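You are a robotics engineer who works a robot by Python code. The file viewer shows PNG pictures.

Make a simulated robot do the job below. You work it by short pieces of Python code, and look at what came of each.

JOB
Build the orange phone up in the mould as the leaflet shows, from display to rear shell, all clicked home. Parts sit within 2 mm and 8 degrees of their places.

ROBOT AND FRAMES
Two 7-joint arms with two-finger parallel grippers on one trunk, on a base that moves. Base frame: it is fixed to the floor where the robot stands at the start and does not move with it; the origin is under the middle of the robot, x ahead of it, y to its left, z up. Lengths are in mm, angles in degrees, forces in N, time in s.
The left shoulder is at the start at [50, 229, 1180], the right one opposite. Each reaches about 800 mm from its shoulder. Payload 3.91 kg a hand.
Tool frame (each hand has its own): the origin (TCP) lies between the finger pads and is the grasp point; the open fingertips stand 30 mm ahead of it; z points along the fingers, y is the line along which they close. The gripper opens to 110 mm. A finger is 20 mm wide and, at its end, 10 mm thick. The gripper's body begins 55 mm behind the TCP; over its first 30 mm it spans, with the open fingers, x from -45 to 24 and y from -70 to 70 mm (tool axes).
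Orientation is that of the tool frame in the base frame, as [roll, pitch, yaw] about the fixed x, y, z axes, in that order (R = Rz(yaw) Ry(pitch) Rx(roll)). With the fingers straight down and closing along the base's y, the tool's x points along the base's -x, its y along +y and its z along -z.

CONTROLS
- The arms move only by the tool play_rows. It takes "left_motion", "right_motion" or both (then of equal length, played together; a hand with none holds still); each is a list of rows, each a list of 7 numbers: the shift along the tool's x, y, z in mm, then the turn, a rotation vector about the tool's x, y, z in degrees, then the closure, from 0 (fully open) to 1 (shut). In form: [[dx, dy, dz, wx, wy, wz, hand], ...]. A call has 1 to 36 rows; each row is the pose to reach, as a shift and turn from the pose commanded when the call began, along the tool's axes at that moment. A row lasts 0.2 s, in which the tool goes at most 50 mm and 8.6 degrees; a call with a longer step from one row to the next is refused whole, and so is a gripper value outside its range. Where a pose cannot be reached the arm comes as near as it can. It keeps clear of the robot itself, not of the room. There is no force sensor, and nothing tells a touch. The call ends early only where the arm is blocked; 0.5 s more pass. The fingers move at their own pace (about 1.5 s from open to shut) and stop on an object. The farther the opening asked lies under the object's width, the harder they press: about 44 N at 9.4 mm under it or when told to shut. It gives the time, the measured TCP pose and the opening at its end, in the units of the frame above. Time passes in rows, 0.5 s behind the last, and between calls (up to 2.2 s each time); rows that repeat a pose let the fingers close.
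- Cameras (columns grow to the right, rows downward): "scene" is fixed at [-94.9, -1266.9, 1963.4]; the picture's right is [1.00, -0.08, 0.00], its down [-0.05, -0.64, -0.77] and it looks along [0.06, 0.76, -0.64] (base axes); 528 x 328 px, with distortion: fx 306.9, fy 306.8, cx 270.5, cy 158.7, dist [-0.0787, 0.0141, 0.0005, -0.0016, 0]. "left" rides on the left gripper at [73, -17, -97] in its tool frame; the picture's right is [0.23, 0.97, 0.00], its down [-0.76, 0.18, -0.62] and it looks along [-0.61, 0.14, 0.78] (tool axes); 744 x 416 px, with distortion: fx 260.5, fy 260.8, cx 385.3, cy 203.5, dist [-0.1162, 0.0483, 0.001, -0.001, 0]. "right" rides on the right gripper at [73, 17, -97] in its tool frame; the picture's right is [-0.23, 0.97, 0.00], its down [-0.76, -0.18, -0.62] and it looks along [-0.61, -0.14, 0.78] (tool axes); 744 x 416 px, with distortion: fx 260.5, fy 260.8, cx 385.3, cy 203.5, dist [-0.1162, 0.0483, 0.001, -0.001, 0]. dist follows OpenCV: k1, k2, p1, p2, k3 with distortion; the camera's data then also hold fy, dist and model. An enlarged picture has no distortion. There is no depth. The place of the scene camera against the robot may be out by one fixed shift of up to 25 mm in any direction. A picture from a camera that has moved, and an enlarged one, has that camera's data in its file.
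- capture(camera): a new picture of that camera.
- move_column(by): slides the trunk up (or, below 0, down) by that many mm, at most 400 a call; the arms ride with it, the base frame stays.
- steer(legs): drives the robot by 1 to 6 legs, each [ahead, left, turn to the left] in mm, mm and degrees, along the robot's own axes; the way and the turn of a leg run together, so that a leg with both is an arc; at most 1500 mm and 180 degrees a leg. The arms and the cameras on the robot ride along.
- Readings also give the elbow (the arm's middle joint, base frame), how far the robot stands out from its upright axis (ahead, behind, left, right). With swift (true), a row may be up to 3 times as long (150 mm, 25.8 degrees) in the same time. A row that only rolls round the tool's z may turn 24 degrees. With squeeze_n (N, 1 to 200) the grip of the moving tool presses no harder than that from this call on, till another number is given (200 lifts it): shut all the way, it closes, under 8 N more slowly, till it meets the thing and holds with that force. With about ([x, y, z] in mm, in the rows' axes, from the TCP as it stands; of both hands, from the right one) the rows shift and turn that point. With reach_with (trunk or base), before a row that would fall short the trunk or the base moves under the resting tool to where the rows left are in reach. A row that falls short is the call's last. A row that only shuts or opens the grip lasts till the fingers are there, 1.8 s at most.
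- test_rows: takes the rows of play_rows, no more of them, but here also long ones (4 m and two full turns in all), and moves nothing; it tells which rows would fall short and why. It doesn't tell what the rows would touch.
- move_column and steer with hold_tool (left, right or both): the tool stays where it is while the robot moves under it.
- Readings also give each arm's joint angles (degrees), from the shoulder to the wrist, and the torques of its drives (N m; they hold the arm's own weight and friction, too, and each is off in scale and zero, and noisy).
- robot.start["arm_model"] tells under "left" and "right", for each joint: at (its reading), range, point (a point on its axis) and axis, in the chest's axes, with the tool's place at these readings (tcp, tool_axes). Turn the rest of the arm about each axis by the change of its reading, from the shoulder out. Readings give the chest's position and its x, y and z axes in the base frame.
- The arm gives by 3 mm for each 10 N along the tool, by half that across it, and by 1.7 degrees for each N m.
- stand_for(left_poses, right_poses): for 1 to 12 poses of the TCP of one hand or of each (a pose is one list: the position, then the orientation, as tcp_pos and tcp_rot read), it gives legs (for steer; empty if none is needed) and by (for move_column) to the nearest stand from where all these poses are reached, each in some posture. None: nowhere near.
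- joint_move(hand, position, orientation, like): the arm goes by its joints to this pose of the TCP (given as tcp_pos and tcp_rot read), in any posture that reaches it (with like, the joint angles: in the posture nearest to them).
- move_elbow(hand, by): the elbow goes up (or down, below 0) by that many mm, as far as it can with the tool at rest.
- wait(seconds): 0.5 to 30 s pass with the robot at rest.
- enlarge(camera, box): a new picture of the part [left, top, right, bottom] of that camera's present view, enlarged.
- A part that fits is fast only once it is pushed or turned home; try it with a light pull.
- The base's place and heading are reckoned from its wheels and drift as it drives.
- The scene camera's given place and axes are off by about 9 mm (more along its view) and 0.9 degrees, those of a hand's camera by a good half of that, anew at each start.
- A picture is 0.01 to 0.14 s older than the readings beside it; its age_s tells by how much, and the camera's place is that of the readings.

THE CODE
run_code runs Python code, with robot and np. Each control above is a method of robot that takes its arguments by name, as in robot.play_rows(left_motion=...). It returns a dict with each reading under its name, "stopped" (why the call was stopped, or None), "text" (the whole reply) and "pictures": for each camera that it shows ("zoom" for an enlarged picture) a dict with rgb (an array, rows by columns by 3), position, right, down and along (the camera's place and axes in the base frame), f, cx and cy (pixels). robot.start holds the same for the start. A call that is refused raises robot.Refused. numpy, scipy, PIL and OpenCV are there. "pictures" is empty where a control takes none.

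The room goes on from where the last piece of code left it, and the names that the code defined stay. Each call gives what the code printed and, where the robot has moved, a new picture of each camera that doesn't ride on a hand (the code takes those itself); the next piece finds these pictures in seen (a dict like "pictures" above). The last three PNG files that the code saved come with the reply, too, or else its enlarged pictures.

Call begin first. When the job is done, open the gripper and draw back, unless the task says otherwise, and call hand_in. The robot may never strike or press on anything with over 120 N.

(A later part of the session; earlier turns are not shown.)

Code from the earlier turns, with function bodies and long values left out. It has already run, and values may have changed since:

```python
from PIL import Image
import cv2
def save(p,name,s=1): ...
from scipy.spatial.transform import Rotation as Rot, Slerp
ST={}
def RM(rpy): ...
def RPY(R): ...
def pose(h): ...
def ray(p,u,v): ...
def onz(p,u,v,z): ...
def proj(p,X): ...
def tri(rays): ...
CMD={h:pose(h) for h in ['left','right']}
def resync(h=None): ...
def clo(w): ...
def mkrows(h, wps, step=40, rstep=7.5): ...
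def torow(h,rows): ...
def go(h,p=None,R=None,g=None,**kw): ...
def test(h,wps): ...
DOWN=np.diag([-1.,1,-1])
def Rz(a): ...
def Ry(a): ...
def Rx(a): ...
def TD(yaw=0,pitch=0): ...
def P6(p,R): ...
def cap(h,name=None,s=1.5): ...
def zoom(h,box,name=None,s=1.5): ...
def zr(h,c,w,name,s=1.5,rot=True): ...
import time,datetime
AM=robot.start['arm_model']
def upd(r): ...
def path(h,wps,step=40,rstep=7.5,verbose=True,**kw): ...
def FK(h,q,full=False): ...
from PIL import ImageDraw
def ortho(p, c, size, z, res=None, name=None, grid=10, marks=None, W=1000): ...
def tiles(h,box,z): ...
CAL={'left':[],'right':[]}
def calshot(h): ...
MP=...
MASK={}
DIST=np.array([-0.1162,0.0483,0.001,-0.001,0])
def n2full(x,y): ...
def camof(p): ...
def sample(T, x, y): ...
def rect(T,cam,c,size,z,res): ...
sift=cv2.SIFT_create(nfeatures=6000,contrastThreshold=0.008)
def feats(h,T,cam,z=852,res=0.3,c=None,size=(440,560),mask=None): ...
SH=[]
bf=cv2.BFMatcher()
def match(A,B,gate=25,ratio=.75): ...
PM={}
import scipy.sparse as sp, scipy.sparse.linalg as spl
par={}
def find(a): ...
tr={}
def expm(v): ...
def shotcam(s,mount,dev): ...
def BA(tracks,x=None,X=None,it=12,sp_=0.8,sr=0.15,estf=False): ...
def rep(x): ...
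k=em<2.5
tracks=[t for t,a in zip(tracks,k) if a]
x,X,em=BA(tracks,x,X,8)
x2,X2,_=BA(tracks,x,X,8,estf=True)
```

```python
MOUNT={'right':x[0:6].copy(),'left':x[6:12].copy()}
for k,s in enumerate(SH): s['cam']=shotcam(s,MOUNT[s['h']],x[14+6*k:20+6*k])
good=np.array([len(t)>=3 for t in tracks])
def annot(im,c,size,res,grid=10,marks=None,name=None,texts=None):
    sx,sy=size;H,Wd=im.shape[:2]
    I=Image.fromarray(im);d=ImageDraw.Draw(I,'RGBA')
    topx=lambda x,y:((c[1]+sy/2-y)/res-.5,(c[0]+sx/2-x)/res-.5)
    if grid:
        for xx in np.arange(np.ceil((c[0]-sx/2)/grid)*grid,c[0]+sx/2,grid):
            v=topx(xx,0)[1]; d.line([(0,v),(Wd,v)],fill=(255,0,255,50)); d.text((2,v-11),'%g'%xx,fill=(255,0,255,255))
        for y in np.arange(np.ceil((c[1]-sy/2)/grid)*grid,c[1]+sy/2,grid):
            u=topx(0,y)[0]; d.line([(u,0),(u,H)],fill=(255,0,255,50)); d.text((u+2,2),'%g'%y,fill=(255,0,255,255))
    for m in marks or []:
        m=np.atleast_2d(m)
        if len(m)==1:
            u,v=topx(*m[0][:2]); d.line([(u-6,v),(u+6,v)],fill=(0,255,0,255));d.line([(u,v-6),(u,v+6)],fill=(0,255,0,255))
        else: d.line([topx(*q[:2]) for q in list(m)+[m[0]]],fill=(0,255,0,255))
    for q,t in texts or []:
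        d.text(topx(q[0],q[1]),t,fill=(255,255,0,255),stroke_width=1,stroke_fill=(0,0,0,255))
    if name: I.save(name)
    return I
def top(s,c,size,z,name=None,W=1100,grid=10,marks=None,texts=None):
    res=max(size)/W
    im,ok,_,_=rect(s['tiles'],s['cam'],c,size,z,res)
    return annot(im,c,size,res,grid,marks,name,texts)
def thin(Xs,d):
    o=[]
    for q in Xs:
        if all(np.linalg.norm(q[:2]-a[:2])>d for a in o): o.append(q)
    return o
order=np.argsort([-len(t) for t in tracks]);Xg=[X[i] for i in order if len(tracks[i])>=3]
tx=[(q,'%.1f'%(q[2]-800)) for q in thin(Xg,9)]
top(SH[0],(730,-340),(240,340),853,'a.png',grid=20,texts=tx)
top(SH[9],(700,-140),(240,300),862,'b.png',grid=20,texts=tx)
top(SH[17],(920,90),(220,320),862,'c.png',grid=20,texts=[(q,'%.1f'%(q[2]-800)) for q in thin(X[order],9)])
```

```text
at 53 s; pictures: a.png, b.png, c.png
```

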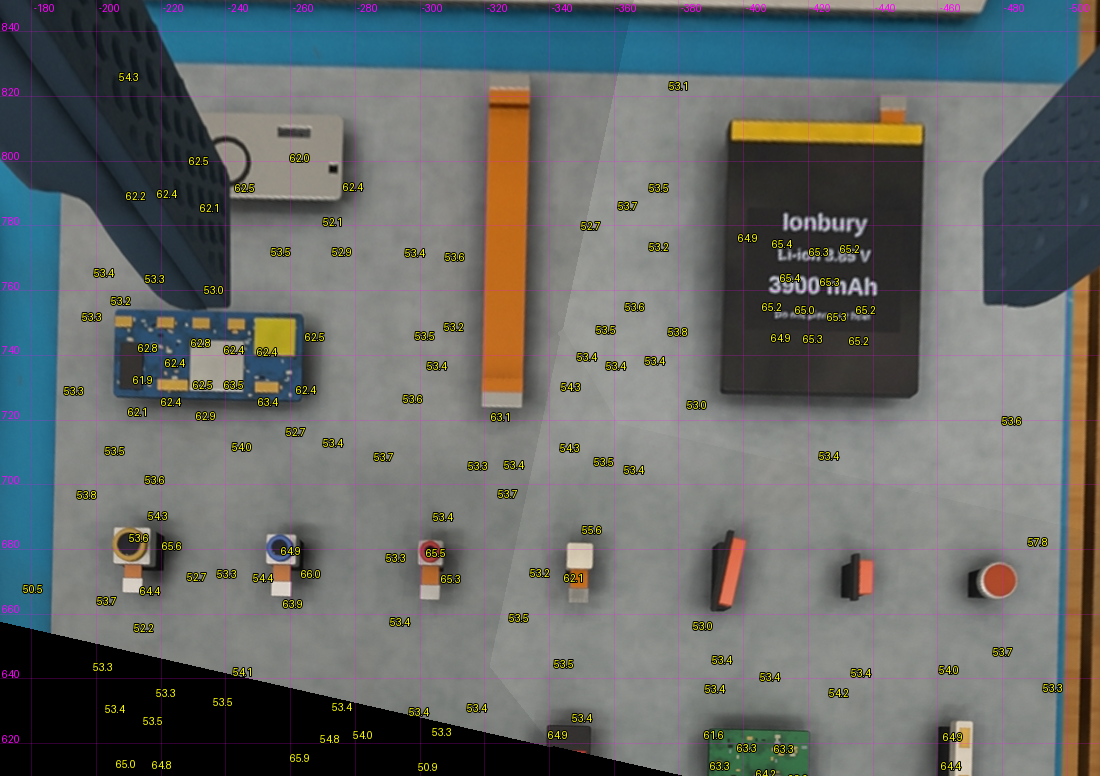

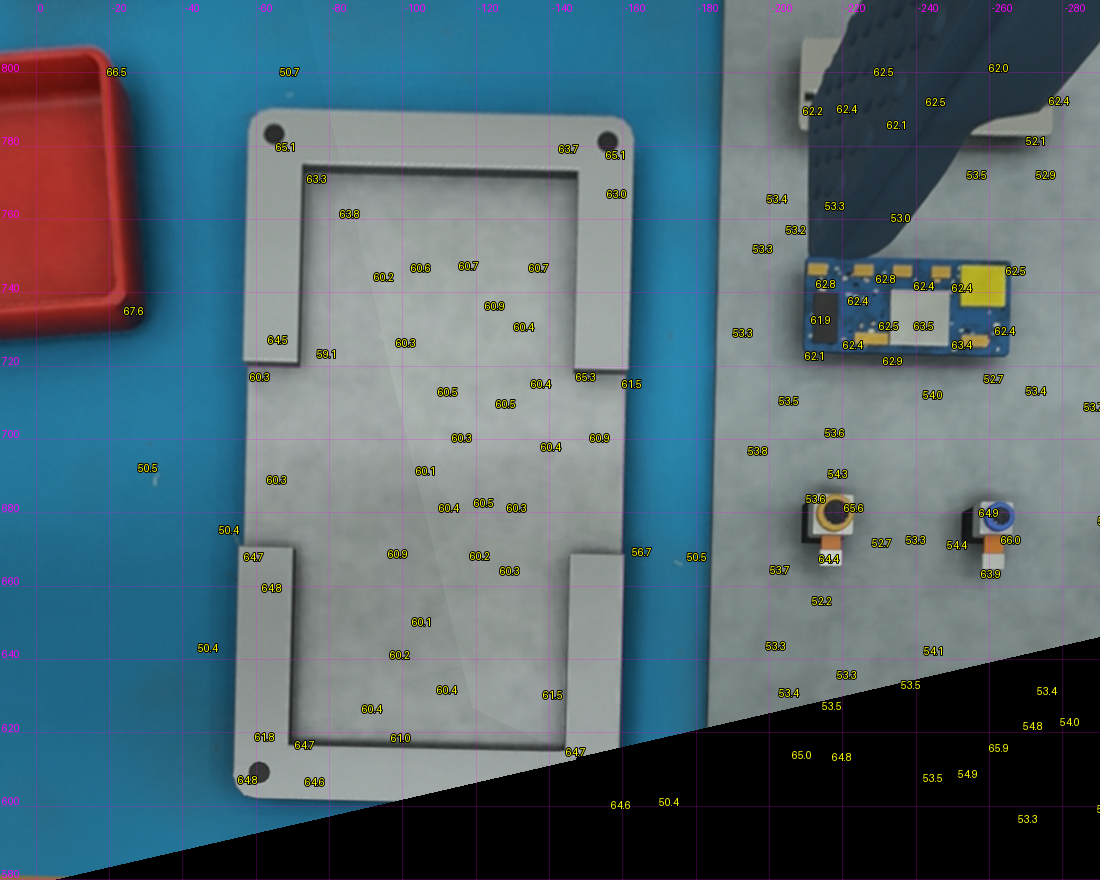

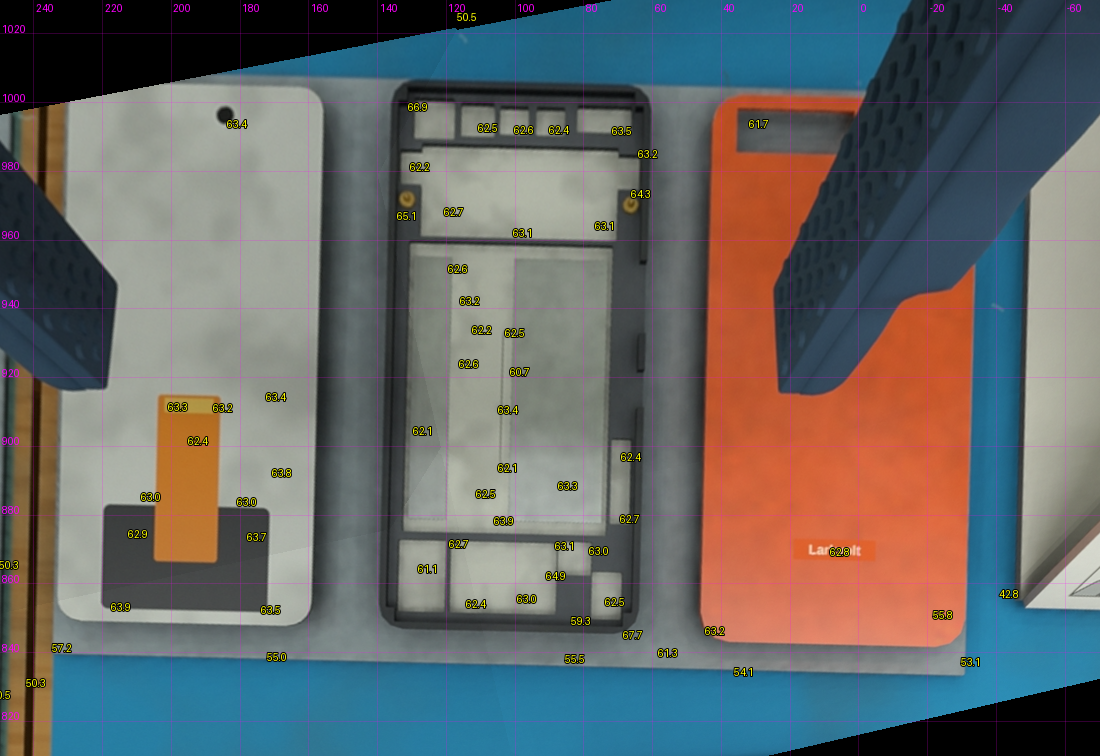

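```python
go('left',(720,120,1050),TD())
go('right',(720,-330,980),TD())
def tcam(h):
    # calibrated camera pose in tool frame
    return TC[h]
TC={}
for h in ['left','right']:
    sg=-1 if h=='left' else 1
    os_=[];Cs=[]
    for s in CAL[h]:
        p,R=s['pose'];o,C=shotcam(s,MOUNT[h],np.zeros(6));os_.append(R.T@(o-p));Cs.append(R.T@C)
    TC[h]=(np.mean(os_,0),Rot.from_matrix(np.array(Cs)).mean().as_matrix());print(h,TC[h],np.std(os_,0))
def tool2px(h,X):
    o,C=TC[h];Pc=(np.atleast_2d(X)-o)@C;return np.stack(n2full(Pc[:,0]/Pc[:,2],Pc[:,1]/Pc[:,2]),1)
def zat(h,uv,z=6):
    w,hh=744/z,416/z
    a=min(max(uv[0]-w/2,0),744-w);b=min(max(uv[1]-hh/2,0),416-hh)
    return zoom(h,[a,b,a+w,b+hh])
FT={'left':{},'right':{}}
for w in [110,60,20,0]:
    go('right',g=clo(w));upd(robot.wait(seconds=.5));ww=ST['right_grip_width']
    FT['right'][w]=(ww,[zat('right',tool2px('right',[0,s*ww/2,25])[0]) for s in([-1,1] if w>30 else [0])])
def montage(ims,name,cols=2,s=1):
    ims=[np.asarray(i['rgb'] if isinstance(i,dict) else i).astype('uint8') for i in ims]
    H=max(i.shape[0] for i in ims);W=max(i.shape[1] for i in ims);rows=-(-len(ims)//cols)
    M=np.zeros((rows*H,cols*W,3),'uint8')
    for k,i in enumerate(ims): M[k//cols*H:k//cols*H+i.shape[0],k%cols*W:k%cols*W+i.shape[1]]=i
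    I=Image.fromarray(M)
    if s!=1: I=I.resize((int(I.width*s),int(I.height*s)),Image.LANCZOS)
    I.save(name)
montage([t for w in FT['right'] for t in FT['right'][w][1]],'a.png');print([FT['right'][w][0] for w in FT['right']])
```

```text
left at [ 722.5  119.5 1049. ] err [ 2.5 -0.5 -1. ] [-0.  -0.3  0. ] w 110.2 t 54.9
right at [ 720.8 -329.1  978.6] err [ 0.8  0.9 -1.4] [-0.   0.4  0.2] w 110.0 t 56.1
left (array([ 74.17, -15.25, -97.51]), array([[ 0.23, -0.76, -0.6 ],
       [ 0.97,  0.17,  0.14],
       [-0.  , -0.62,  0.78]])) [0.65 0.79 0.46]
right (array([ 69.93,  16.9 , -98.05]), array([[-0.23, -0.76, -0.61],
       [ 0.97, -0.18, -0.14],
       [-0.  , -0.62,  0.78]])) [0.95 1.03 0.77]
right at [ 720.8 -329.2  978.8] err [ 0.8  0.8 -1.2] [-0.1  0.3  0.2] w 110.0 t 56.3
right at [ 720.4 -330.1  977.9] err [ 0.4 -0.1 -2.1] [-0.1  0.2  0.2] w 60.1 t 57.8
right at [ 720.4 -330.   977.9] err [ 0.4  0.  -2.1] [-0.1  0.2  0.2] w 19.8 t 59.3
right at [ 720.4 -330.1  977.9] err [ 0.4 -0.1 -2.1] [-0.1  0.2  0.2] w 0.2 t 60.4
[110.0, 60.1, 19.8, 0.2]
at 61 s; pictures: scene, a.png
```

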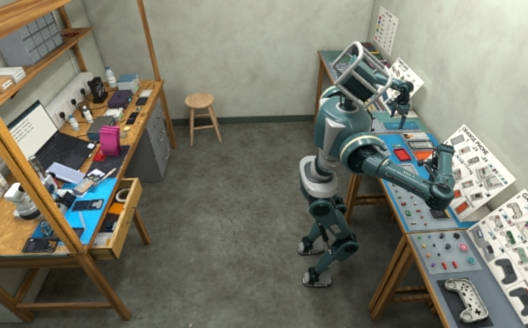

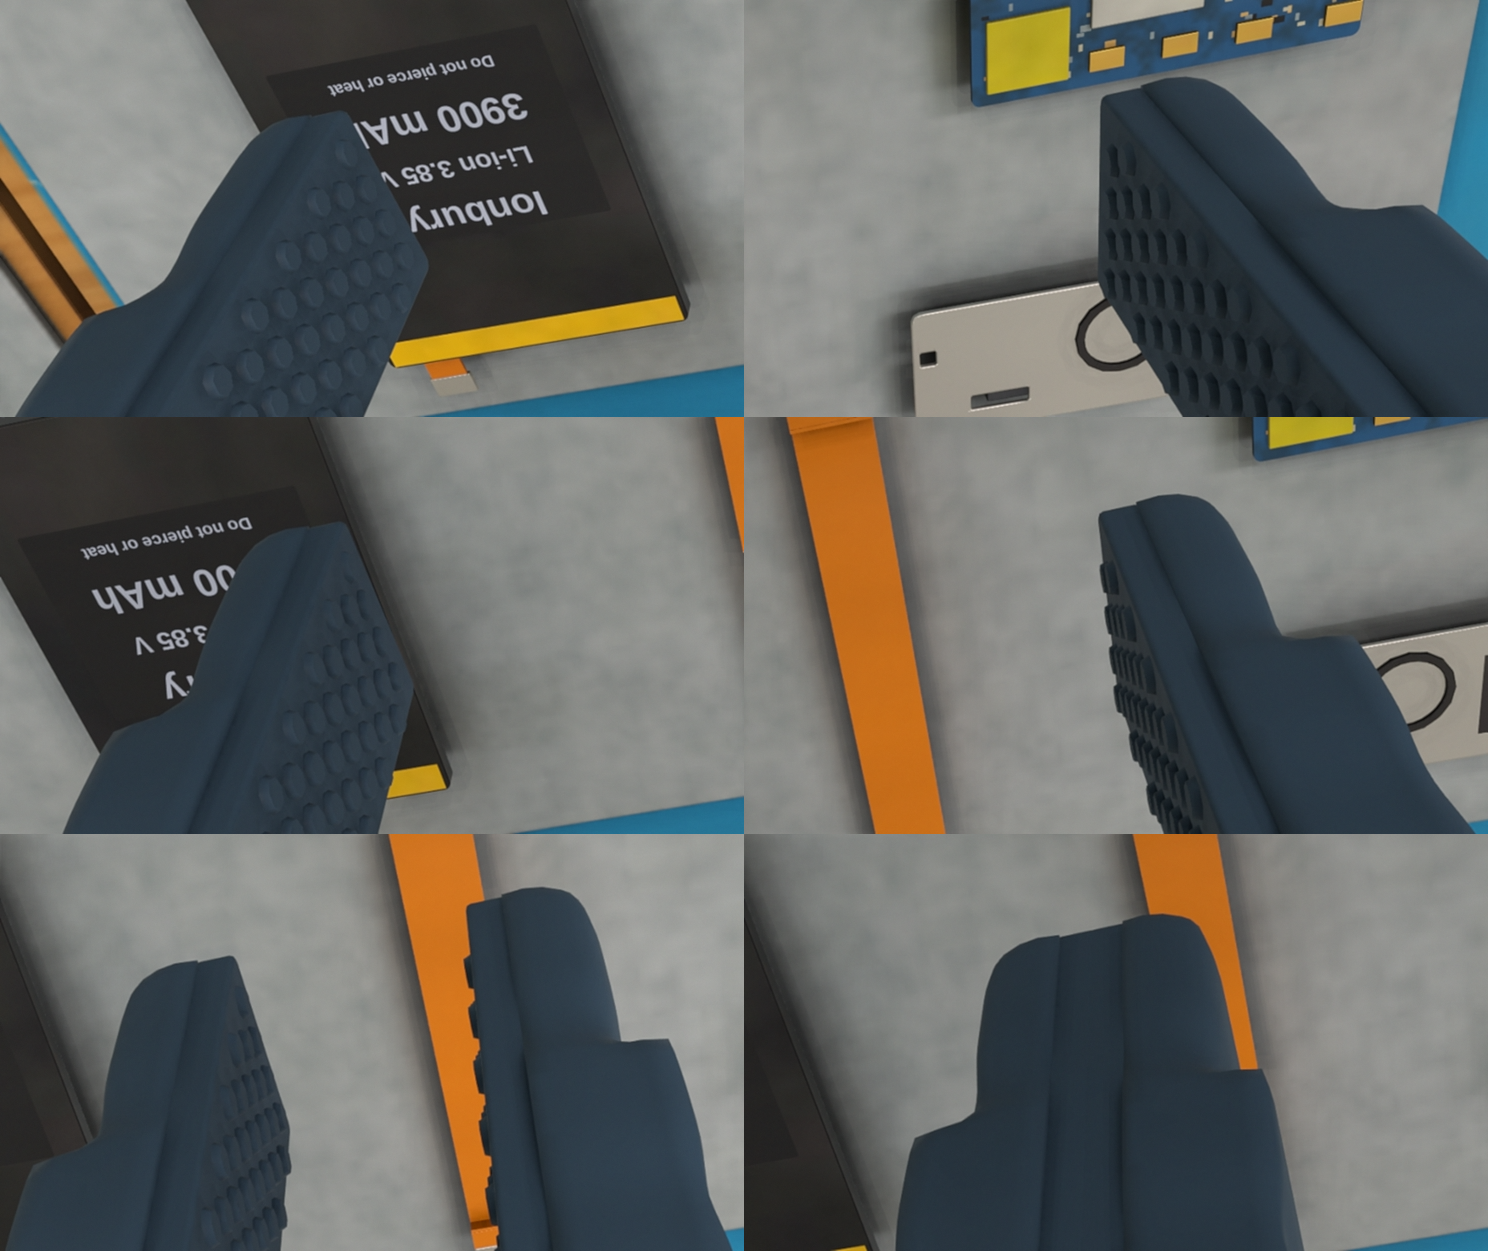

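```python
def tray(h,t,u,v):
    o,C=TC[h];d=C@np.array([(u-t['cx'])/t['f'],(v-t['cy'])/t['f'],1]);return o.copy(),d/np.linalg.norm(d)
def ftri(h,obs,sg):
    rs=[]
    for w,k,u,v in obs:
        ww,T=FT[h][w];o,d=tray(h,T[k],u,v);o[1]-=sg*ww/2;rs.append((o,d))
    return tri(rs)
print(ftri('right',[(110,0,347,112),(60,0,345,106),(20,0,235,124)],-1))
print(ftri('right',[(110,0,429,266),(60,0,414,270),(20,0,291,303)],-1))
print(ftri('right',[(110,1,357,96),(60,1,355,97),(20,0,466,73)],1))
o,d=tray('right',FT['right'][110][1][1],355,278);print(o+d*(55-o[1])/d[1])
go('right',(650,-420,1020),TD())
go('left',(700,-120,960),TD())
for w in [110,60,20,0]:
    go('left',g=clo(w));upd(robot.wait(seconds=.5));ww=ST['left_grip_width']
    FT['left'][w]=(ww,[zat('left',tool2px('left',[0,s*ww/2,25])[0]) for s in([-1,1] if w>30 else [0])])
montage([t for w in FT['left'] for t in FT['left'][w][1]],'a.png');print([FT['left'][w][0] for w in FT['left']])
```

```text
(array([ 9.18, -0.76, 29.65]), [0.03, 0.06, 0.07])
(array([-9.99, -0.69, 29.  ]), [0.18, 0.34, 0.5])
(array([ 9.5 ,  0.95, 29.2 ]), [0.1, 0.05, 0.08])
[-7.09 55.   25.98]
right at [ 651.4 -420.5 1021.6] err [ 1.4 -0.5  1.6] [0.1 0.1 0.3] w 0.2 t 62.2
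left at [ 700.9 -117.5  960. ] err [0.9 2.5 0. ] [ 0.  -0.1 -0. ] w 110.2 t 64.0
left at [ 700.9 -118.   959.9] err [ 0.9  2.  -0.1] [-0.1 -0.1 -0.1] w 110.2 t 64.3
left at [ 700.9 -117.8  959.9] err [ 0.9  2.2 -0.1] [-0.1 -0.1 -0.1] w 59.5 t 65.8
left at [ 700.9 -117.8  959.9] err [ 0.9  2.2 -0.1] [-0.1 -0.1 -0.1] w 20.3 t 67.3
left at [ 700.9 -117.8  959.9] err [ 0.9  2.2 -0.1] [-0.1 -0.1 -0.1] w 0.0 t 68.6
[110.2, 59.5, 20.3, 0.0]
at 69 s; pictures: scene, a.png
```

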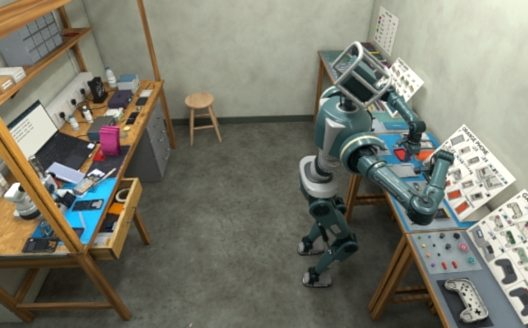

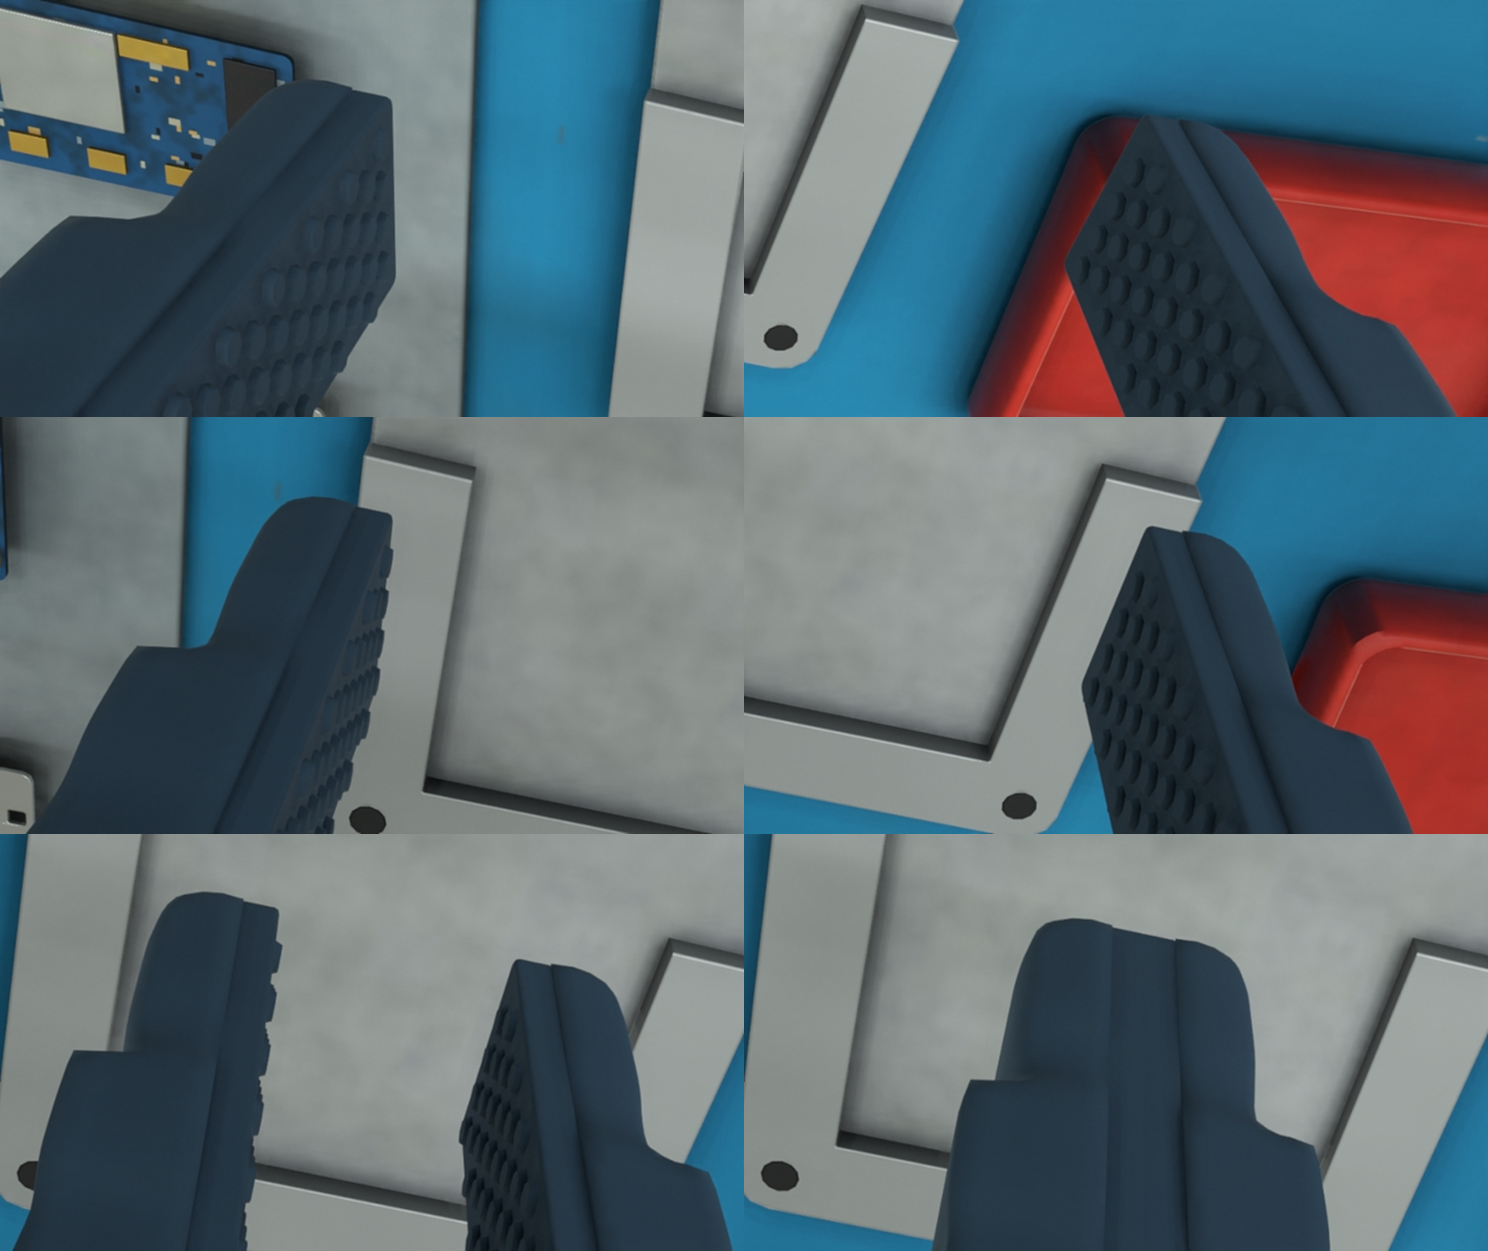

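```python
print(FT['left'][0][1][0]['rgb'].shape)
print(ftri('right',[(110,0,347,112),(60,0,345,105),(20,0,235,122)],-1))
print(ftri('right',[(110,0,429,266),(60,0,414,269),(20,0,291,301)],-1))
print(ftri('right',[(110,1,357,96),(60,1,355,96),(20,0,466,71)],1))
print(ftri('left',[(110,0,392,97),(60,0,392,97),(20,0,279,73)],-1))
print(ftri('left',[(110,1,401,115),(60,1,405,108),(20,0,516,124)],1))
print(ftri('left',[(110,1,321,267),(60,1,338,271),(20,0,460,304)],1))
# side view: right hand yawed +70 so that its camera looks toward +y
print(test('right',[((690,-300,960),TD(70,25),0)]))
```

```text
(417, 744, 3)
(array([ 9.31, -0.69, 29.57]), [0.07, 0.07, 0.03])
(array([-9.85, -0.63, 28.95]), [0.09, 0.34, 0.41])
(array([ 9.53,  0.97, 29.33]), [0.03, 0.06, 0.03])
(array([ 9.41, -0.58, 29.83]), [0.07, 0.07, 0.01])
(array([ 9.24,  1.44, 29.62]), [0.15, 0.07, 0.08])
(array([-10.23,   1.2 ,  28.68]), [0.15, 0.39, 0.54])
right hand would fall short: row 4 (row 4: joint 7 at its end (1 is at the shoulder); short by 30.0 mm and 16.0 degrees; another posture of the arm reaches the last pose; with reach_with the robot looks for a place from which the rows are in reach)
at 69 s; pictures: scene
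```

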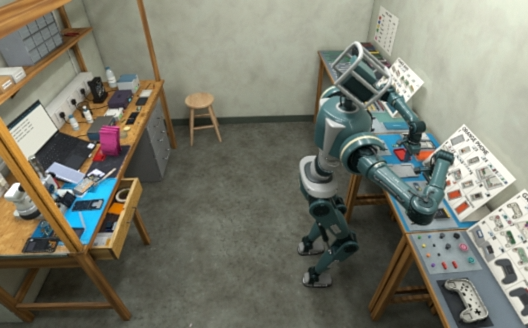

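```python
TC['right']=(TC['right'][0]+[0.2,-0.14,0.1],TC['right'][1]);TC['left']=(TC['left'][0]+[0.3,-0.43,-0.1],TC['left'][1])
def visible(s,Xp):
    Pc=(np.array(Xp)-s['cam'][0])@s['cam'][1];u,v=n2full(Pc[0]/Pc[2],Pc[1]/Pc[2])
    if not(125<u<655 and 6<v<235): return False
    return cv2.erode(MASK[s['h']],np.ones((13,13),'uint8'))[int(v),int(u)]>0
def blob(s,c,z,r=6,res=0.05):
    im,ok,_,_=rect(s['tiles'],s['cam'],c,(2*r,2*r),z,res)
    g=im.astype(float).mean(2);H=g.shape[0]
    th=(np.percentile(g,5)+np.percentile(g,70))/2
    n,lab,st,ce=cv2.connectedComponentsWithStats((g<th).astype('uint8'))
    k=lab[H//2,H//2]
    if k==0: return None
    return np.array([c[0]+r-(ce[k][1]+.5)*res,c[1]+r-(ce[k][0]+.5)*res,z]),st[k][4]*res*res
HOLES=[]
for c in [(782,-65.3),(780,-155.8),(609.3,-61.2),(607.3,-152)]:
    rs=[]
    for s in SH:
        if visible(s,list(c)+[865]):
            b=blob(s,c,864.8)
            if b and 18<b[1]<32: d=b[0]-s['cam'][0];rs.append((s['cam'][0],d/np.linalg.norm(d)))
    Xh,e=tri(rs);HOLES.append(Xh);print(Xh,e)
HOLES=np.array(HOLES);print(HOLES.mean(0))
d=(HOLES[0]+HOLES[1]-HOLES[2]-HOLES[3])/2;e=(HOLES[0]+HOLES[2]-HOLES[1]-HOLES[3])/2;print(d,e,np.degrees(np.arctan2(d[1],d[0])),np.degrees(np.arctan2(-e[0],e[1])))
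for lo,hi in [(849.5,851.3),(852.6,854.2),(859.6,861.0)]:
    Q=np.array([q for q,t in zip(X,tracks) if len(t)>=4 and lo<q[2]<hi]);A=np.c_[Q[:,0]-700,Q[:,1]+110,np.ones(len(Q))];print(len(Q),np.linalg.lstsq(A,Q[:,2],rcond=None)[0]*[1000,1000,1])
```

```text
[781.39 -65.48 865.13] [0.1, 0.01, 0.04, 0.05, 0.02, 0.02, 0.03, 0.05, 0.02]
[ 779.32 -155.43  865.1 ] [0.02, 0.07, 0.04, 0.04, 0.04, 0.03, 0.02, 0.03, 0.0]
[609.44 -61.44 865.  ] [0.04, 0.03, 0.02, 0.04, 0.01, 0.02]
[ 607.4  -151.44  865.03] [0.01, 0.02, 0.02, 0.03, 0.03, 0.03, 0.02, 0.01]
[ 694.39 -108.45  865.07]
[171.94  -4.02   0.1 ] [ 2.05 89.97 -0.  ] -1.3382860606867897 -1.3074770165065548
28 [  2.82  -0.35 850.56]
83 [  0.5   -0.37 853.32]
23 [  2.93   1.35 860.44]
at 69 s; pictures: none, as the robot has not moved
```

```python
RW=Rz(-1.33);OW=np.array([694.39,-108.45,850.4])
b2w=lambda p:(np.asarray(p,float)-OW)@RW
w2b=lambda p:np.asarray(p,float)@RW.T+OW
for h in CMD: CMD[h]=(b2w(CMD[h][0]),RW.T@CMD[h][1])
def pose(h): return b2w(ST[h+'_tcp_pos']),RW.T@RM(ST[h+'_tcp_rot'])
for s in SH: s['cam']=(b2w(s['cam'][0]),RW.T@s['cam'][1])
MAP=dict(X=[],de=[])
Xw=b2w(X)
for t,q,e in zip(tracks,Xw,em):
    rs=[q-SH[i]['cam'][0] for i,_ in t];rs=np.array([r/np.linalg.norm(r) for r in rs]);ang=np.degrees(np.arccos(np.clip((rs@rs.T).min(),-1,1)))
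    if e<1.5 and (len(t)>=3 or ang>15) and ang>10 and -2<q[2]<22:
        for i,a in t: MAP['X'].append(q);MAP['de'].append(SH[i]['F']['de'][a])
MAP={k:np.array(v) for k,v in MAP.items()};print(MAP['X'].shape)
def gmask(h,w,extra=None):
    m=np.full((416,744),255,'uint8')
    body={'left':[(0,560),(140,460),(130,420),(195,330),(245,315),(368,345),(742,400),(855,410),(945,540),(1116,624),(0,624)],'right':[(0,624),(185,530),(268,395),(412,385),(780,322),(884,302),(928,308),(966,348),(1010,435),(1116,560),(1116,624)]}[h]
    cv2.fillPoly(m,[(np.array(body)/1.5).astype('int32')],0)
    def box(xr,yr,zr):
        P=np.array([[a,b,c] for a in xr for b in yr for c in zr]);cv2.fillConvexPoly(m,cv2.convexHull(tool2px(h,P).astype('int32')),0)
    for sg in(-1,1):
        box((-11,11),(sg*(w/2-1),sg*(w/2+13)),(-10,31));box((-13,14),(sg*(w/2-1),sg*(w/2+18)),(-30,12));box((-15,16),(sg*(w/2-1),sg*(w/2+22)),(-60,-25))
    if extra is not None: box(*extra)
    return m
def feats(h,T,cam,z=8,res=0.3,mask=None):
    d=cam[1]@np.array([0,-.35,1]);c=cam[0]+d*(z-cam[0][2])/d[2];size=(440,520)
    im,ok,x,y=rect(T,cam,c,size,z,res)
    u,v=n2full(x,y)
    m=cv2.remap(mask,u.astype('float32'),v.astype('float32'),cv2.INTER_NEAREST)&(ok*255).astype('uint8')
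    m=cv2.erode(m,np.ones((11,11),'uint8'))
    kp,de=sift.detectAndCompute(cv2.cvtColor(im,cv2.COLOR_RGB2GRAY),m)
    uv=np.array([k.pt for k in kp])-0.25
    W=np.stack([c[0]+size[0]/2-(uv[:,1]+.5)*res,c[1]+size[1]/2-(uv[:,0]+.5)*res,np.full(len(uv),z)],1)
    Pc=(W-cam[0])@cam[1]
    keep=(W[:,0]>-112)&(W[:,0]<340)&~((W[:,0]>155)&(W[:,1]<60))
    return dict(W=W[keep],n=(Pc[:,:2]/Pc[:,2:])[keep],de=de[keep],sz=np.array([k.size for k in kp])[keep]*res,ang=np.array([k.angle for k in kp])[keep])
from scipy.optimize import least_squares
from scipy.spatial import cKDTree
HELD={'left':None,'right':None}
def priorcam(h,t):
    o,C=camof(t);m=MOUNT[h];return b2w(o+C@m[:3]),RW.T@C@expm(m[3:])
def localise(s,verbose=True):
    h=s['h'];o0,C0=s['cam0'];F=s['F']
    Pc=(MAP['X']-o0)@C0;ok=Pc[:,2]>30;idx=np.where(ok)[0];n=Pc[ok,:2]/Pc[ok,2:]
    tree=cKDTree(n);I=[];J=[]
    for i,nb in enumerate(tree.query_ball_point(F['n'],0.025)):
        if not nb: continue
        nb=idx[nb];d=np.linalg.norm(MAP['de'][nb]-F['de'][i],axis=1);k=d.argmin()
        if d[k]<230: I.append(i);J.append(nb[k])
    Xm=MAP['X'][J];ob=F['n'][I];dist=np.linalg.norm(Xm-o0,axis=1)
    sig=np.sqrt(0.07**2+(0.04*F['sz'][I])**2)/dist*1.3
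    ps=np.array([1.,1,1]+[np.radians(.15)]*3)
    def rs(v):
        Pc=(Xm-o0-v[:3])@(expm(v[3:])@C0);return (Pc[:,:2]/Pc[:,2:]-ob)/sig[:,None]
    v=np.zeros(6)
    for c in [20,10,5,3,2,1.5,1.5,1.5]:
        r=rs(v);e=np.linalg.norm(r,axis=1);w=1/(1+(e/c)**2)
        Jm=np.stack([((rs(v+np.eye(6)[a]*ps[a]*1e-3)-r)*w[:,None]).ravel()/(ps[a]*1e-3) for a in range(6)],1)
        Hm=Jm.T@Jm+np.diag(1/ps**2);v=v-np.linalg.solve(Hm,Jm.T@(r*w[:,None]).ravel()+v/ps**2)
    e=np.linalg.norm(rs(v),axis=1);s['cam']=(o0+v[:3],expm(v[3:])@C0);s['inl']=Xm[e<2]
    R=s['cam'][1]@TC[h][1].T;p=s['cam'][0]-R@TC[h][0];s['tool']=(p,R);s['tip']=p+R@[0,0,30]
    a=s['tip']-s['cam'][0];A=np.c_[np.eye(3),-np.array([[0,-a[2],a[1]],[a[2],0,-a[0]],[-a[1],a[0],0]])]
    s['sd']=np.sqrt(np.diag(A@np.linalg.inv(Hm)@A.T));s['n']=int((e<2).sum())
    s['rot']=Rot.from_matrix(R@DOWN.T).as_euler('xyz',degrees=True)
    if verbose: print('loc',h,'n',s['n'],'/',len(e),'tip',s['tip'],'sd',s['sd'],'rot',s['rot'],'dcam',v[:3])
def shot(h,z=2.5,box=[120,0,660,240],verbose=True):
    T=tiles(h,box,z);s=dict(h=h,tiles=T,w=ST[h+'_grip_width'],cmd=CMD[h]);s['cam0']=priorcam(h,T[0])
    s['mask']=gmask(h,s['w'],HELD[h]);s['F']=feats(h,T,s['cam0'],mask=s['mask']);localise(s,verbose);return s
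def addzoom(s,Xp,z=6):
    Pc=(np.array(Xp,float)-s['cam'][0])@s['cam'][1];t=zat(s['h'],n2full(Pc[0]/Pc[2],Pc[1]/Pc[2]),z);s['tiles'].append(t);return t
def sample(T,x,y):
    best=np.full(x.shape,-1e9,'float32');out=np.zeros(x.shape+(3,),'uint8')
    for t in T:
        u=(x*t['f']+t['cx']).astype('float32');v=(y*t['f']+t['cy']).astype('float32')
        H,W=t['rgb'].shape[:2]
        m=np.minimum(np.minimum(u,W-1-u),np.minimum(v,H-1-v)); m=np.where(m>=1,m+1000*np.round(np.log(t['f']/260)*3),-1e9)
        sel=m>best
        if sel.any():
            im=cv2.remap(np.ascontiguousarray(t['rgb']).astype('uint8'),u,v,cv2.INTER_CUBIC,borderMode=cv2.BORDER_REPLICATE)
            out[sel]=im[sel];best[sel]=m[sel]
    return out,best>-1e8
def tipgo(h,tip,R=None,g=None,**kw):
    R=CMD[h][1] if R is None else R
    return go(h,np.array(tip,float)-R@[0,0,30],R,g,**kw)
def ctip(h): return CMD[h][0]+CMD[h][1]@[0,0,30]
s=shot('left');print(ctip('left'),Rot.from_matrix(CMD['left'][1]@DOWN.T).as_euler('xyz',degrees=True))
tipgo('left',(10,0,50),TD(),clo(85));s=shot('left');print(ctip('left'))
top(s,(0,0),(200,200),14.5,'a.png',W=900,marks=[q for q in s['inl']])
```

```text
(4974, 3)
loc left n 192 / 287 tip [ 7.72 -9.02 80.01] sd [0.03 0.03 0.02] rot [-0.09 -0.13  1.27] dcam [0.98 0.32 0.75]
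[  5.88 -11.42  79.6 ] [0.   0.   1.33]
left at [11.72 -0.18 81.2 ] err [ 1.72 -0.18  1.2 ] [-0.1  -0.    0.03] w 79.6 t 70.3
loc left n 124 / 206 tip [12.38  0.64 50.93] sd [0.04 0.04 0.02] rot [-0.13 -0.01  0.04] dcam [-0.23  1.12 -0.25]
[10. -0. 50.]
at 70 s; pictures: scene, a.png
```

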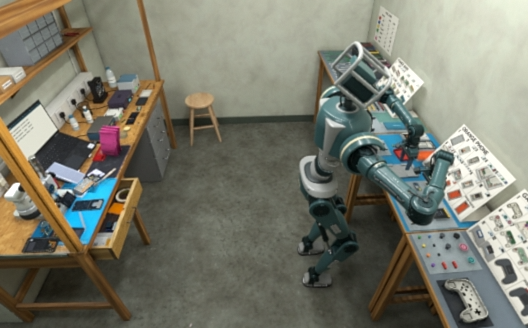

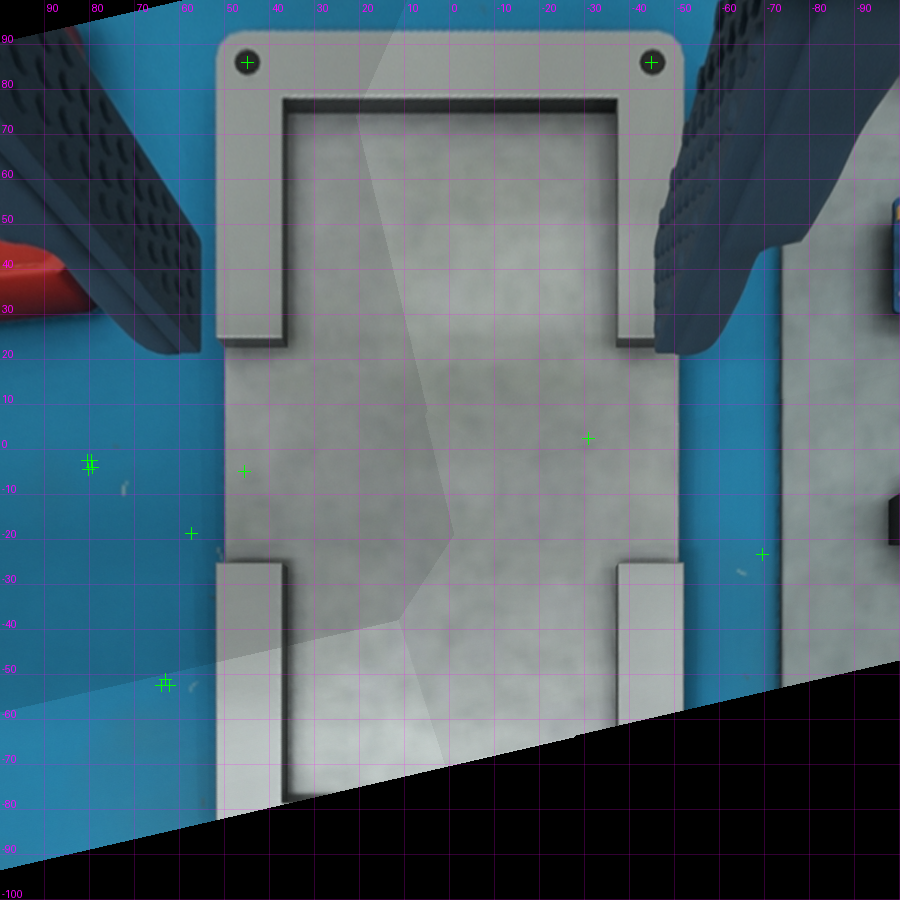

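```python
t0=time.time()
prev=s['tip']
for d in [(0,0,0),(0.3,0,0),(0,0.3,0),(-1,0,0),(0,-1,0),(0,0,-5),(0,0,-10),(0.3,0.3,0),(0,0,15)]:
    tipgo('left',ctip('left')+d,verbose=False);s=shot('left',verbose=False)
    print(d,'moved',s['tip']-prev,'off',s['tip']-ctip('left'),s['rot'],s['n'],'read',pose('left')[0]-CMD['left'][0],ST['time']);prev=s['tip']
for k in range(2):
    upd(robot.wait(seconds=2));s=shot('left',verbose=False);print('wait',s['tip']-ctip('left'),s['rot'])
print(time.time()-t0)
```

```text
(0, 0, 0) moved [ 0.09  0.02 -0.02] off [2.47 0.66 0.91] [-0.13  0.03  0.06] 120 read [ 1.82 -0.18  1.1 ] 70.5
(0.3, 0, 0) moved [-0.   -0.04  0.02] off [2.17 0.62 0.94] [-0.12  0.02  0.06] 126 read [ 1.52 -0.18  1.2 ] 70.8
(0, 0.3, 0) moved [-0.06 -0.02 -0.01] off [2.11 0.31 0.93] [-0.12 -0.04  0.05] 128 read [ 1.52 -0.48  1.2 ] 71.1
(-1, 0, 0) moved [-1.02 -0.15 -0.85] off [2.09 0.16 0.08] [-0.12  0.02  0.02] 118 read [1.   0.09 0.3 ] 71.6
(0, -1, 0) moved [-0.13 -0.81 -0.13] off [ 1.96  0.34 -0.05] [-0.13 -0.04  0.04] 115 read [ 0.65 -0.72  0.4 ] 72.1
(0, 0, -5) moved [ 0.26 -0.1  -5.13] off [ 2.22  0.24 -0.18] [-0.12 -0.02  0.05] 114 read [2.13 0.12 0.2 ] 72.7
(0, 0, -10) moved [ -0.19   0.05 -10.15] off [ 2.03  0.29 -0.33] [-0.1   0.    0.05] 98 read [ 2.44 -0.58 -1.6 ] 73.4
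(0.3, 0.3, 0) moved [-0.11  1.21  1.11] off [1.61 1.21 0.79] [-0.11  0.02  0.05] 94 read [1.9  0.82 0.1 ] 74.0
(0, 0, 15) moved [-0.27 -0.57 13.5 ] off [ 1.34  0.63 -0.72] [-0.16 -0.04  0.03] 110 read [ 1.01  0.4  -0.4 ] 74.6
wait [ 1.58  0.76 -0.93] [-0.14  0.01  0.04]
wait [ 1.58  0.78 -0.98] [-0.13 -0.05  0.04]
162.78005719184875
at 79 s; pictures: scene, 272_zoom.png, 273_zoom.png, 274_zoom.png
```

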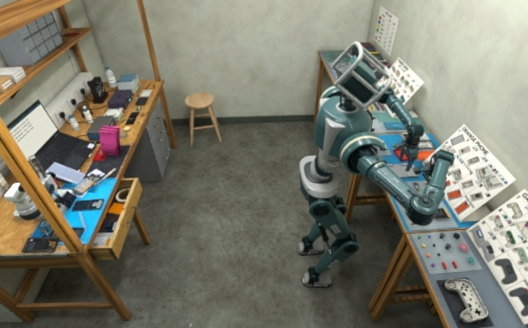

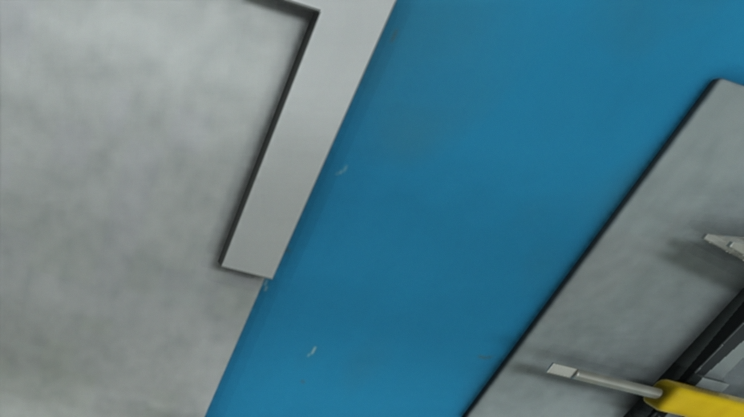

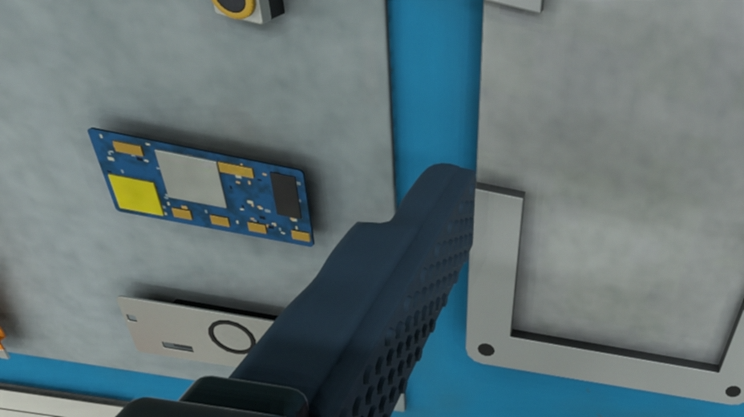

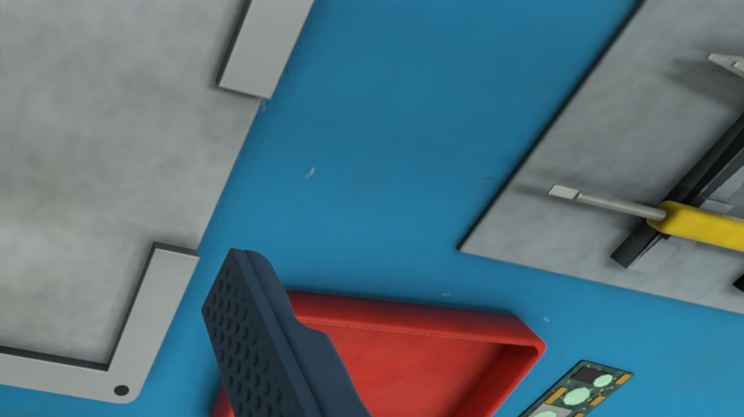

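```python
tipgo('left',(10,0,110),verbose=False)
tipgo('left',(200,305,70),TD(0,0),clo(100))
s1=shot('left')
tipgo('left',(270,270,60),TD(0,-15))
s2=shot('left')
tipgo('left',(160,300,60),TD(0,-10))
s3=shot('left')
montage([top(q,(222,305),(180,110),13,W=900) for q in (s1,s2,s3)],'a.png',3)
```

```text
left at [199.6  304.46  99.1 ] err [-0.4  -0.54 -0.9 ] [-0.2   0.1  -0.07] w 100.1 t 81.9
loc left n 14 / 20 tip [200.67 304.7   69.9 ] sd [0.14 0.14 0.13] rot [-0.19  0.14 -0.07] dcam [-0.3  -0.1   0.93]
EXTRA {'left hand out of reach, approached as far as the arm can': 'row 1 (row 1: joint 7 at its end (1 is at the shoulder); short by 8.0 mm and 1.0 degrees)'}
STOPPED None
[219.36 297.82  97.2 ]
Traceback (most recent call last):
  File "code27", line 5, in <module>
    tipgo('left',(270,270,60),TD(0,-15))
    ~~~~~^^^^^^^^^^^^^^^^^^^^^^^^^^^^^^^
  File "code25", line 84, in tipgo
    return go(h,np.array(tip,float)-R@[0,0,30],R,g,**kw)
  File "code4", line 34, in go
    def go(h,p=None,R=None,g=None,**kw): return path(h,[(p,R,g)],**kw)
                                                ~~~~^^^^^^^^^^^^^^^^^^
  File "code14", line 19, in path
    print('STOPPED',r['stopped']); resync(h); print(pose(h)[0]); raise RuntimeError('stopped')
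                                                                 ^^^^^^^^^^^^^^^^^^^^^^^^^^^^^
RuntimeError: stopped
at 83 s; pictures: scene, 279_zoom.png, 280_zoom.png, 281_zoom.png
```

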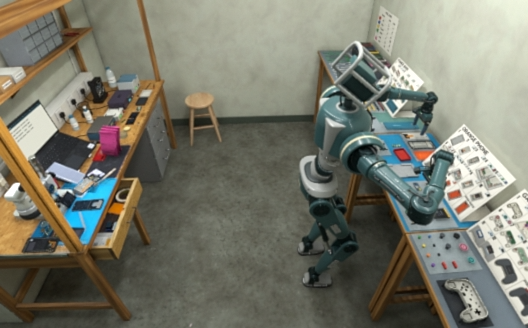

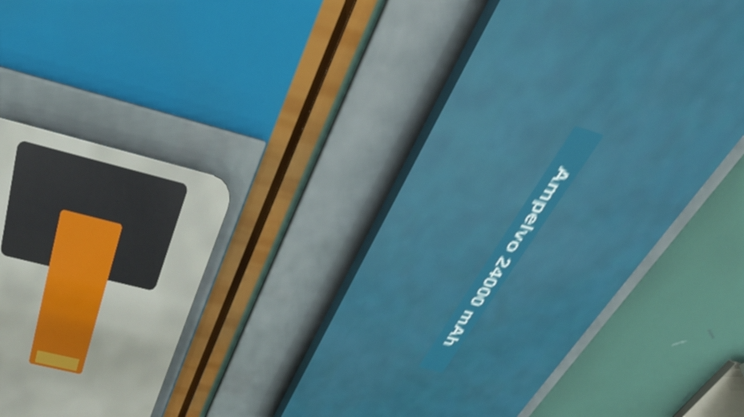

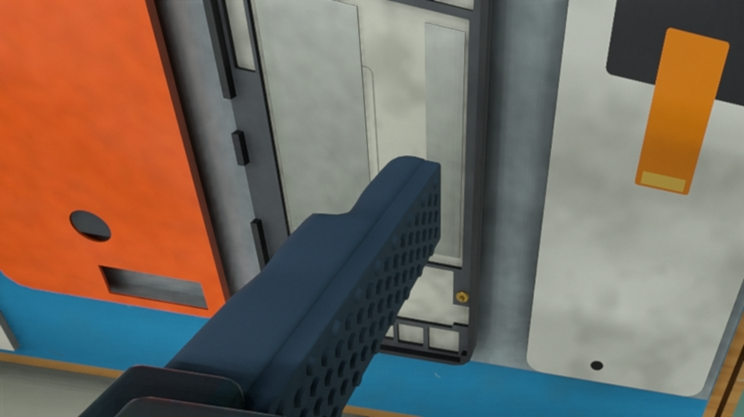

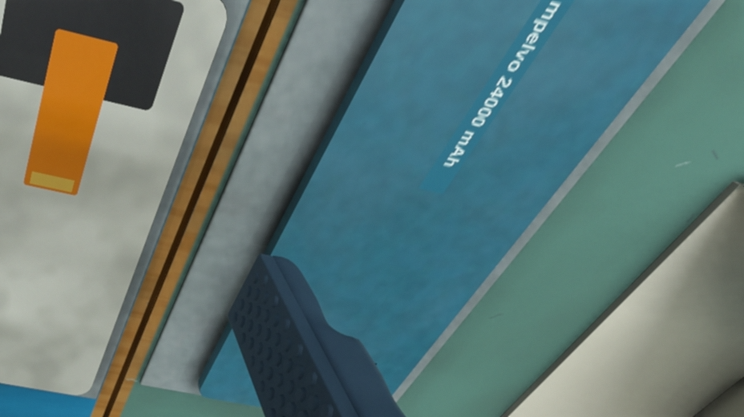

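```python
print(ST['left_joint angles'],ST['right_joint angles'],b2w(ST['left_elbow']),b2w(ST['right_elbow']))
def FKw(h,q):
    p,R,pts=FK(h,q,True);return b2w(p),RW.T@R,[b2w(a) for a in pts]
def IK(h,tip,R,q0,reg=.02,elbz=None):
    lim=np.array(AM[h]['range']);p=np.array(tip)-R@[0,0,30];q0=np.clip(np.array(q0,float),lim[:,0]+1,lim[:,1]-1)
    def f(q):
        a,B,pts=FKw(h,q);r=list(a-p)+list(Rot.from_matrix(B@R.T).as_rotvec(degrees=True)*5)+list(reg*(q-q0))
        r+=list(0.3*np.maximum(0,np.maximum(lim[:,0]+20-q,q-lim[:,1]+20)))
        if elbz is not None: r.append(.05*(pts[3][2]-elbz))
        return r
    o=least_squares(f,q0,bounds=(lim[:,0],lim[:,1]));return o.x,np.linalg.norm(o.fun[:6]),FKw(h,o.x)[2][3]
for h,L_ in [('left',[((222,305,11),0),((222,215,11),0),((175,118,11),0),((0,0,11),0),((0,0,11),-90),((0,0,11),90)]),('right',[((0,0,11),0),((0,0,11),90),((0,0,11),-90),((70,30,11),90),((-70,-360,11),0),((-70,-360,11),90),((-70,-360,11),-90),((80,-310,11),0),((100,-130,11),90),((100,-130,11),-90)])]:
    for tip,yaw in L_:
        out=[]
        for q0 in ([100,45,-75,90,-60,90,-115],[100,45,-75,90,120,-90,65]):
            q,e,el=IK(h,tip,TD(yaw),q0);out.append('%s e%.1f elz%.0f'%(np.round(q).astype(int),e,el[2]))
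        print(h,tip,yaw,' | '.join(out))
Image.new('RGB',(8,8)).save('a.png')
```

```text
[85.4, 24.5, -90.4, 33.0, -89.9, 88.7, -172.6] [89.3, 72.2, -84.2, 125.5, -87.1, 94.3, -127.0] [-65.49 313.61 311.8 ] [-225.21 -544.42  334.1 ]
left (222, 305, 11) 0 [  80   26  -92   35  -90   79 -172] e1.5 elz288 | [ 82  26 -97  34  95 -78   7] e0.0 elz292
left (222, 215, 11) 0 [  81   20  -95   41  -89   79 -160] e0.4 elz290 | [ 82  20 -98  40  94 -78  19] e0.0 elz294
left (175, 118, 11) 0 [  83   20  -99   61  -90   77 -140] e0.0 elz299 | [ 83  20 -99  61  90 -77  41] e0.0 elz299
left (0, 0, 11) 0 [  82   19 -100  101 -100   79  -98] e0.0 elz293 | [  82   19 -100  101   80  -79   82] e0.0 elz293
left (0, 0, 11) -90 [ 106    8 -128  108  -90   52 -172] e37.2 elz410 | [  85   18 -104  101   83  -76   -7] e0.0 elz306
left (0, 0, 11) 90 [  78   20  -95  101 -103   83   -9] e0.0 elz270 | [  58   17  -72  101   61 -102  164] e0.4 elz180
right (0, 0, 11) 0 [  83   11 -101   95  -98   78  -94] e0.0 elz294 | [  83   11 -101   94   82  -78   86] e0.0 elz294
right (0, 0, 11) 90 [  99    5 -120  100  -90   60 -172] e30.0 elz376 | [  85   11 -104   95   84  -76   -4] e0.0 elz306
right (0, 0, 11) -90 [  79   12  -96   95 -102   83   -5] e0.0 elz274 | [  55    9  -70   94   56 -104  166] e0.4 elz167
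right (70, 30, 11) 90 [  99    0 -122   90  -90   58 -172] e69.0 elz375 | [  84    2 -102   72   88  -77  -18] e0.0 elz301
right (-70, -360, 11) 0 [  77   82  -98  126 -105   74 -132] e0.1 elz319 | [ 77  82 -98 126  75 -74  48] e0.1 elz319
right (-70, -360, 11) 90 [ 110   56 -147  137 -124   63 -172] e103.3 elz384 | [  79   82 -100  126   75  -74  -42] e0.1 elz320
right (-70, -360, 11) -90 [  75   82  -97  126 -105   74  -42] e0.1 elz318 | [ 75  82 -97 126  75 -74 138] e0.1 elz318
right (80, -310, 11) 0 [  82   54  -98   95  -96   76 -137] e0.0 elz305 | [ 82  54 -98  95  84 -76  43] e0.0 elz306
right (100, -130, 11) 90 [ 114   10 -147  105  -94   34 -172] e86.3 elz447 | [  84   27 -101   86   86  -76  -29] e0.0 elz305
right (100, -130, 11) -90 [ 81  27 -97  86 -97  79 -29] e0.0 elz292 | [ 81  27 -97  86  83 -79 151] e0.0 elz292
at 83 s; pictures: a.png
```

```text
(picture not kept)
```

```python
def jmove(h,tip,R,like):
    p=w2b(np.array(tip)-R@[0,0,30])
    r=upd(robot.joint_move(hand=h,position=[float(a) for a in p],orientation=[float(a) for a in RPY(RW@R)],like=[float(a) for a in like]))
    print(h,r['stopped'],ST[h+'_joint angles'],pose(h)[0]);resync(h)
tipgo('left',(100,260,130),TD());tipgo('left',(-60,250,270),TD())
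tipgo('right',(-60,-300,270),TD())
for h,tip in [('left',(-60,250,270)),('right',(-60,-300,270))]:
    q=np.array(ST[h+'_joint angles']);q2=q.copy();q2[4]+=180;q2[5]*=-1;q2[6]+=180
    jmove(h,tip,TD(),q2)
def tiny(): Image.new('RGB',(8,8)).save('a.png')
```

```text
left at [ 99.84 258.44 158.1 ] err [-0.16 -1.56 -1.9 ] [ 0.   -0.1   0.13] w 100.1 t 83.9
left at [-58.85 247.65 300.8 ] err [ 1.15 -2.35  0.8 ] [ 0.   -0.1   0.03] w 100.1 t 85.6
right at [ -59.83 -300.52  301.6 ] err [ 0.17 -0.52  1.6 ] [0.3  0.2  0.33] w 0.2 t 86.9
left None [102.8, 66.0, -73.6, 121.1, 110.0, -110.7, 58.4] [-61.2 249.4 299.6]
right None [107.8, 67.9, -78.5, 123.0, 112.0, -109.2, 60.8] [ -59.94 -300.02  300.  ]
at 98 s; pictures: scene
```

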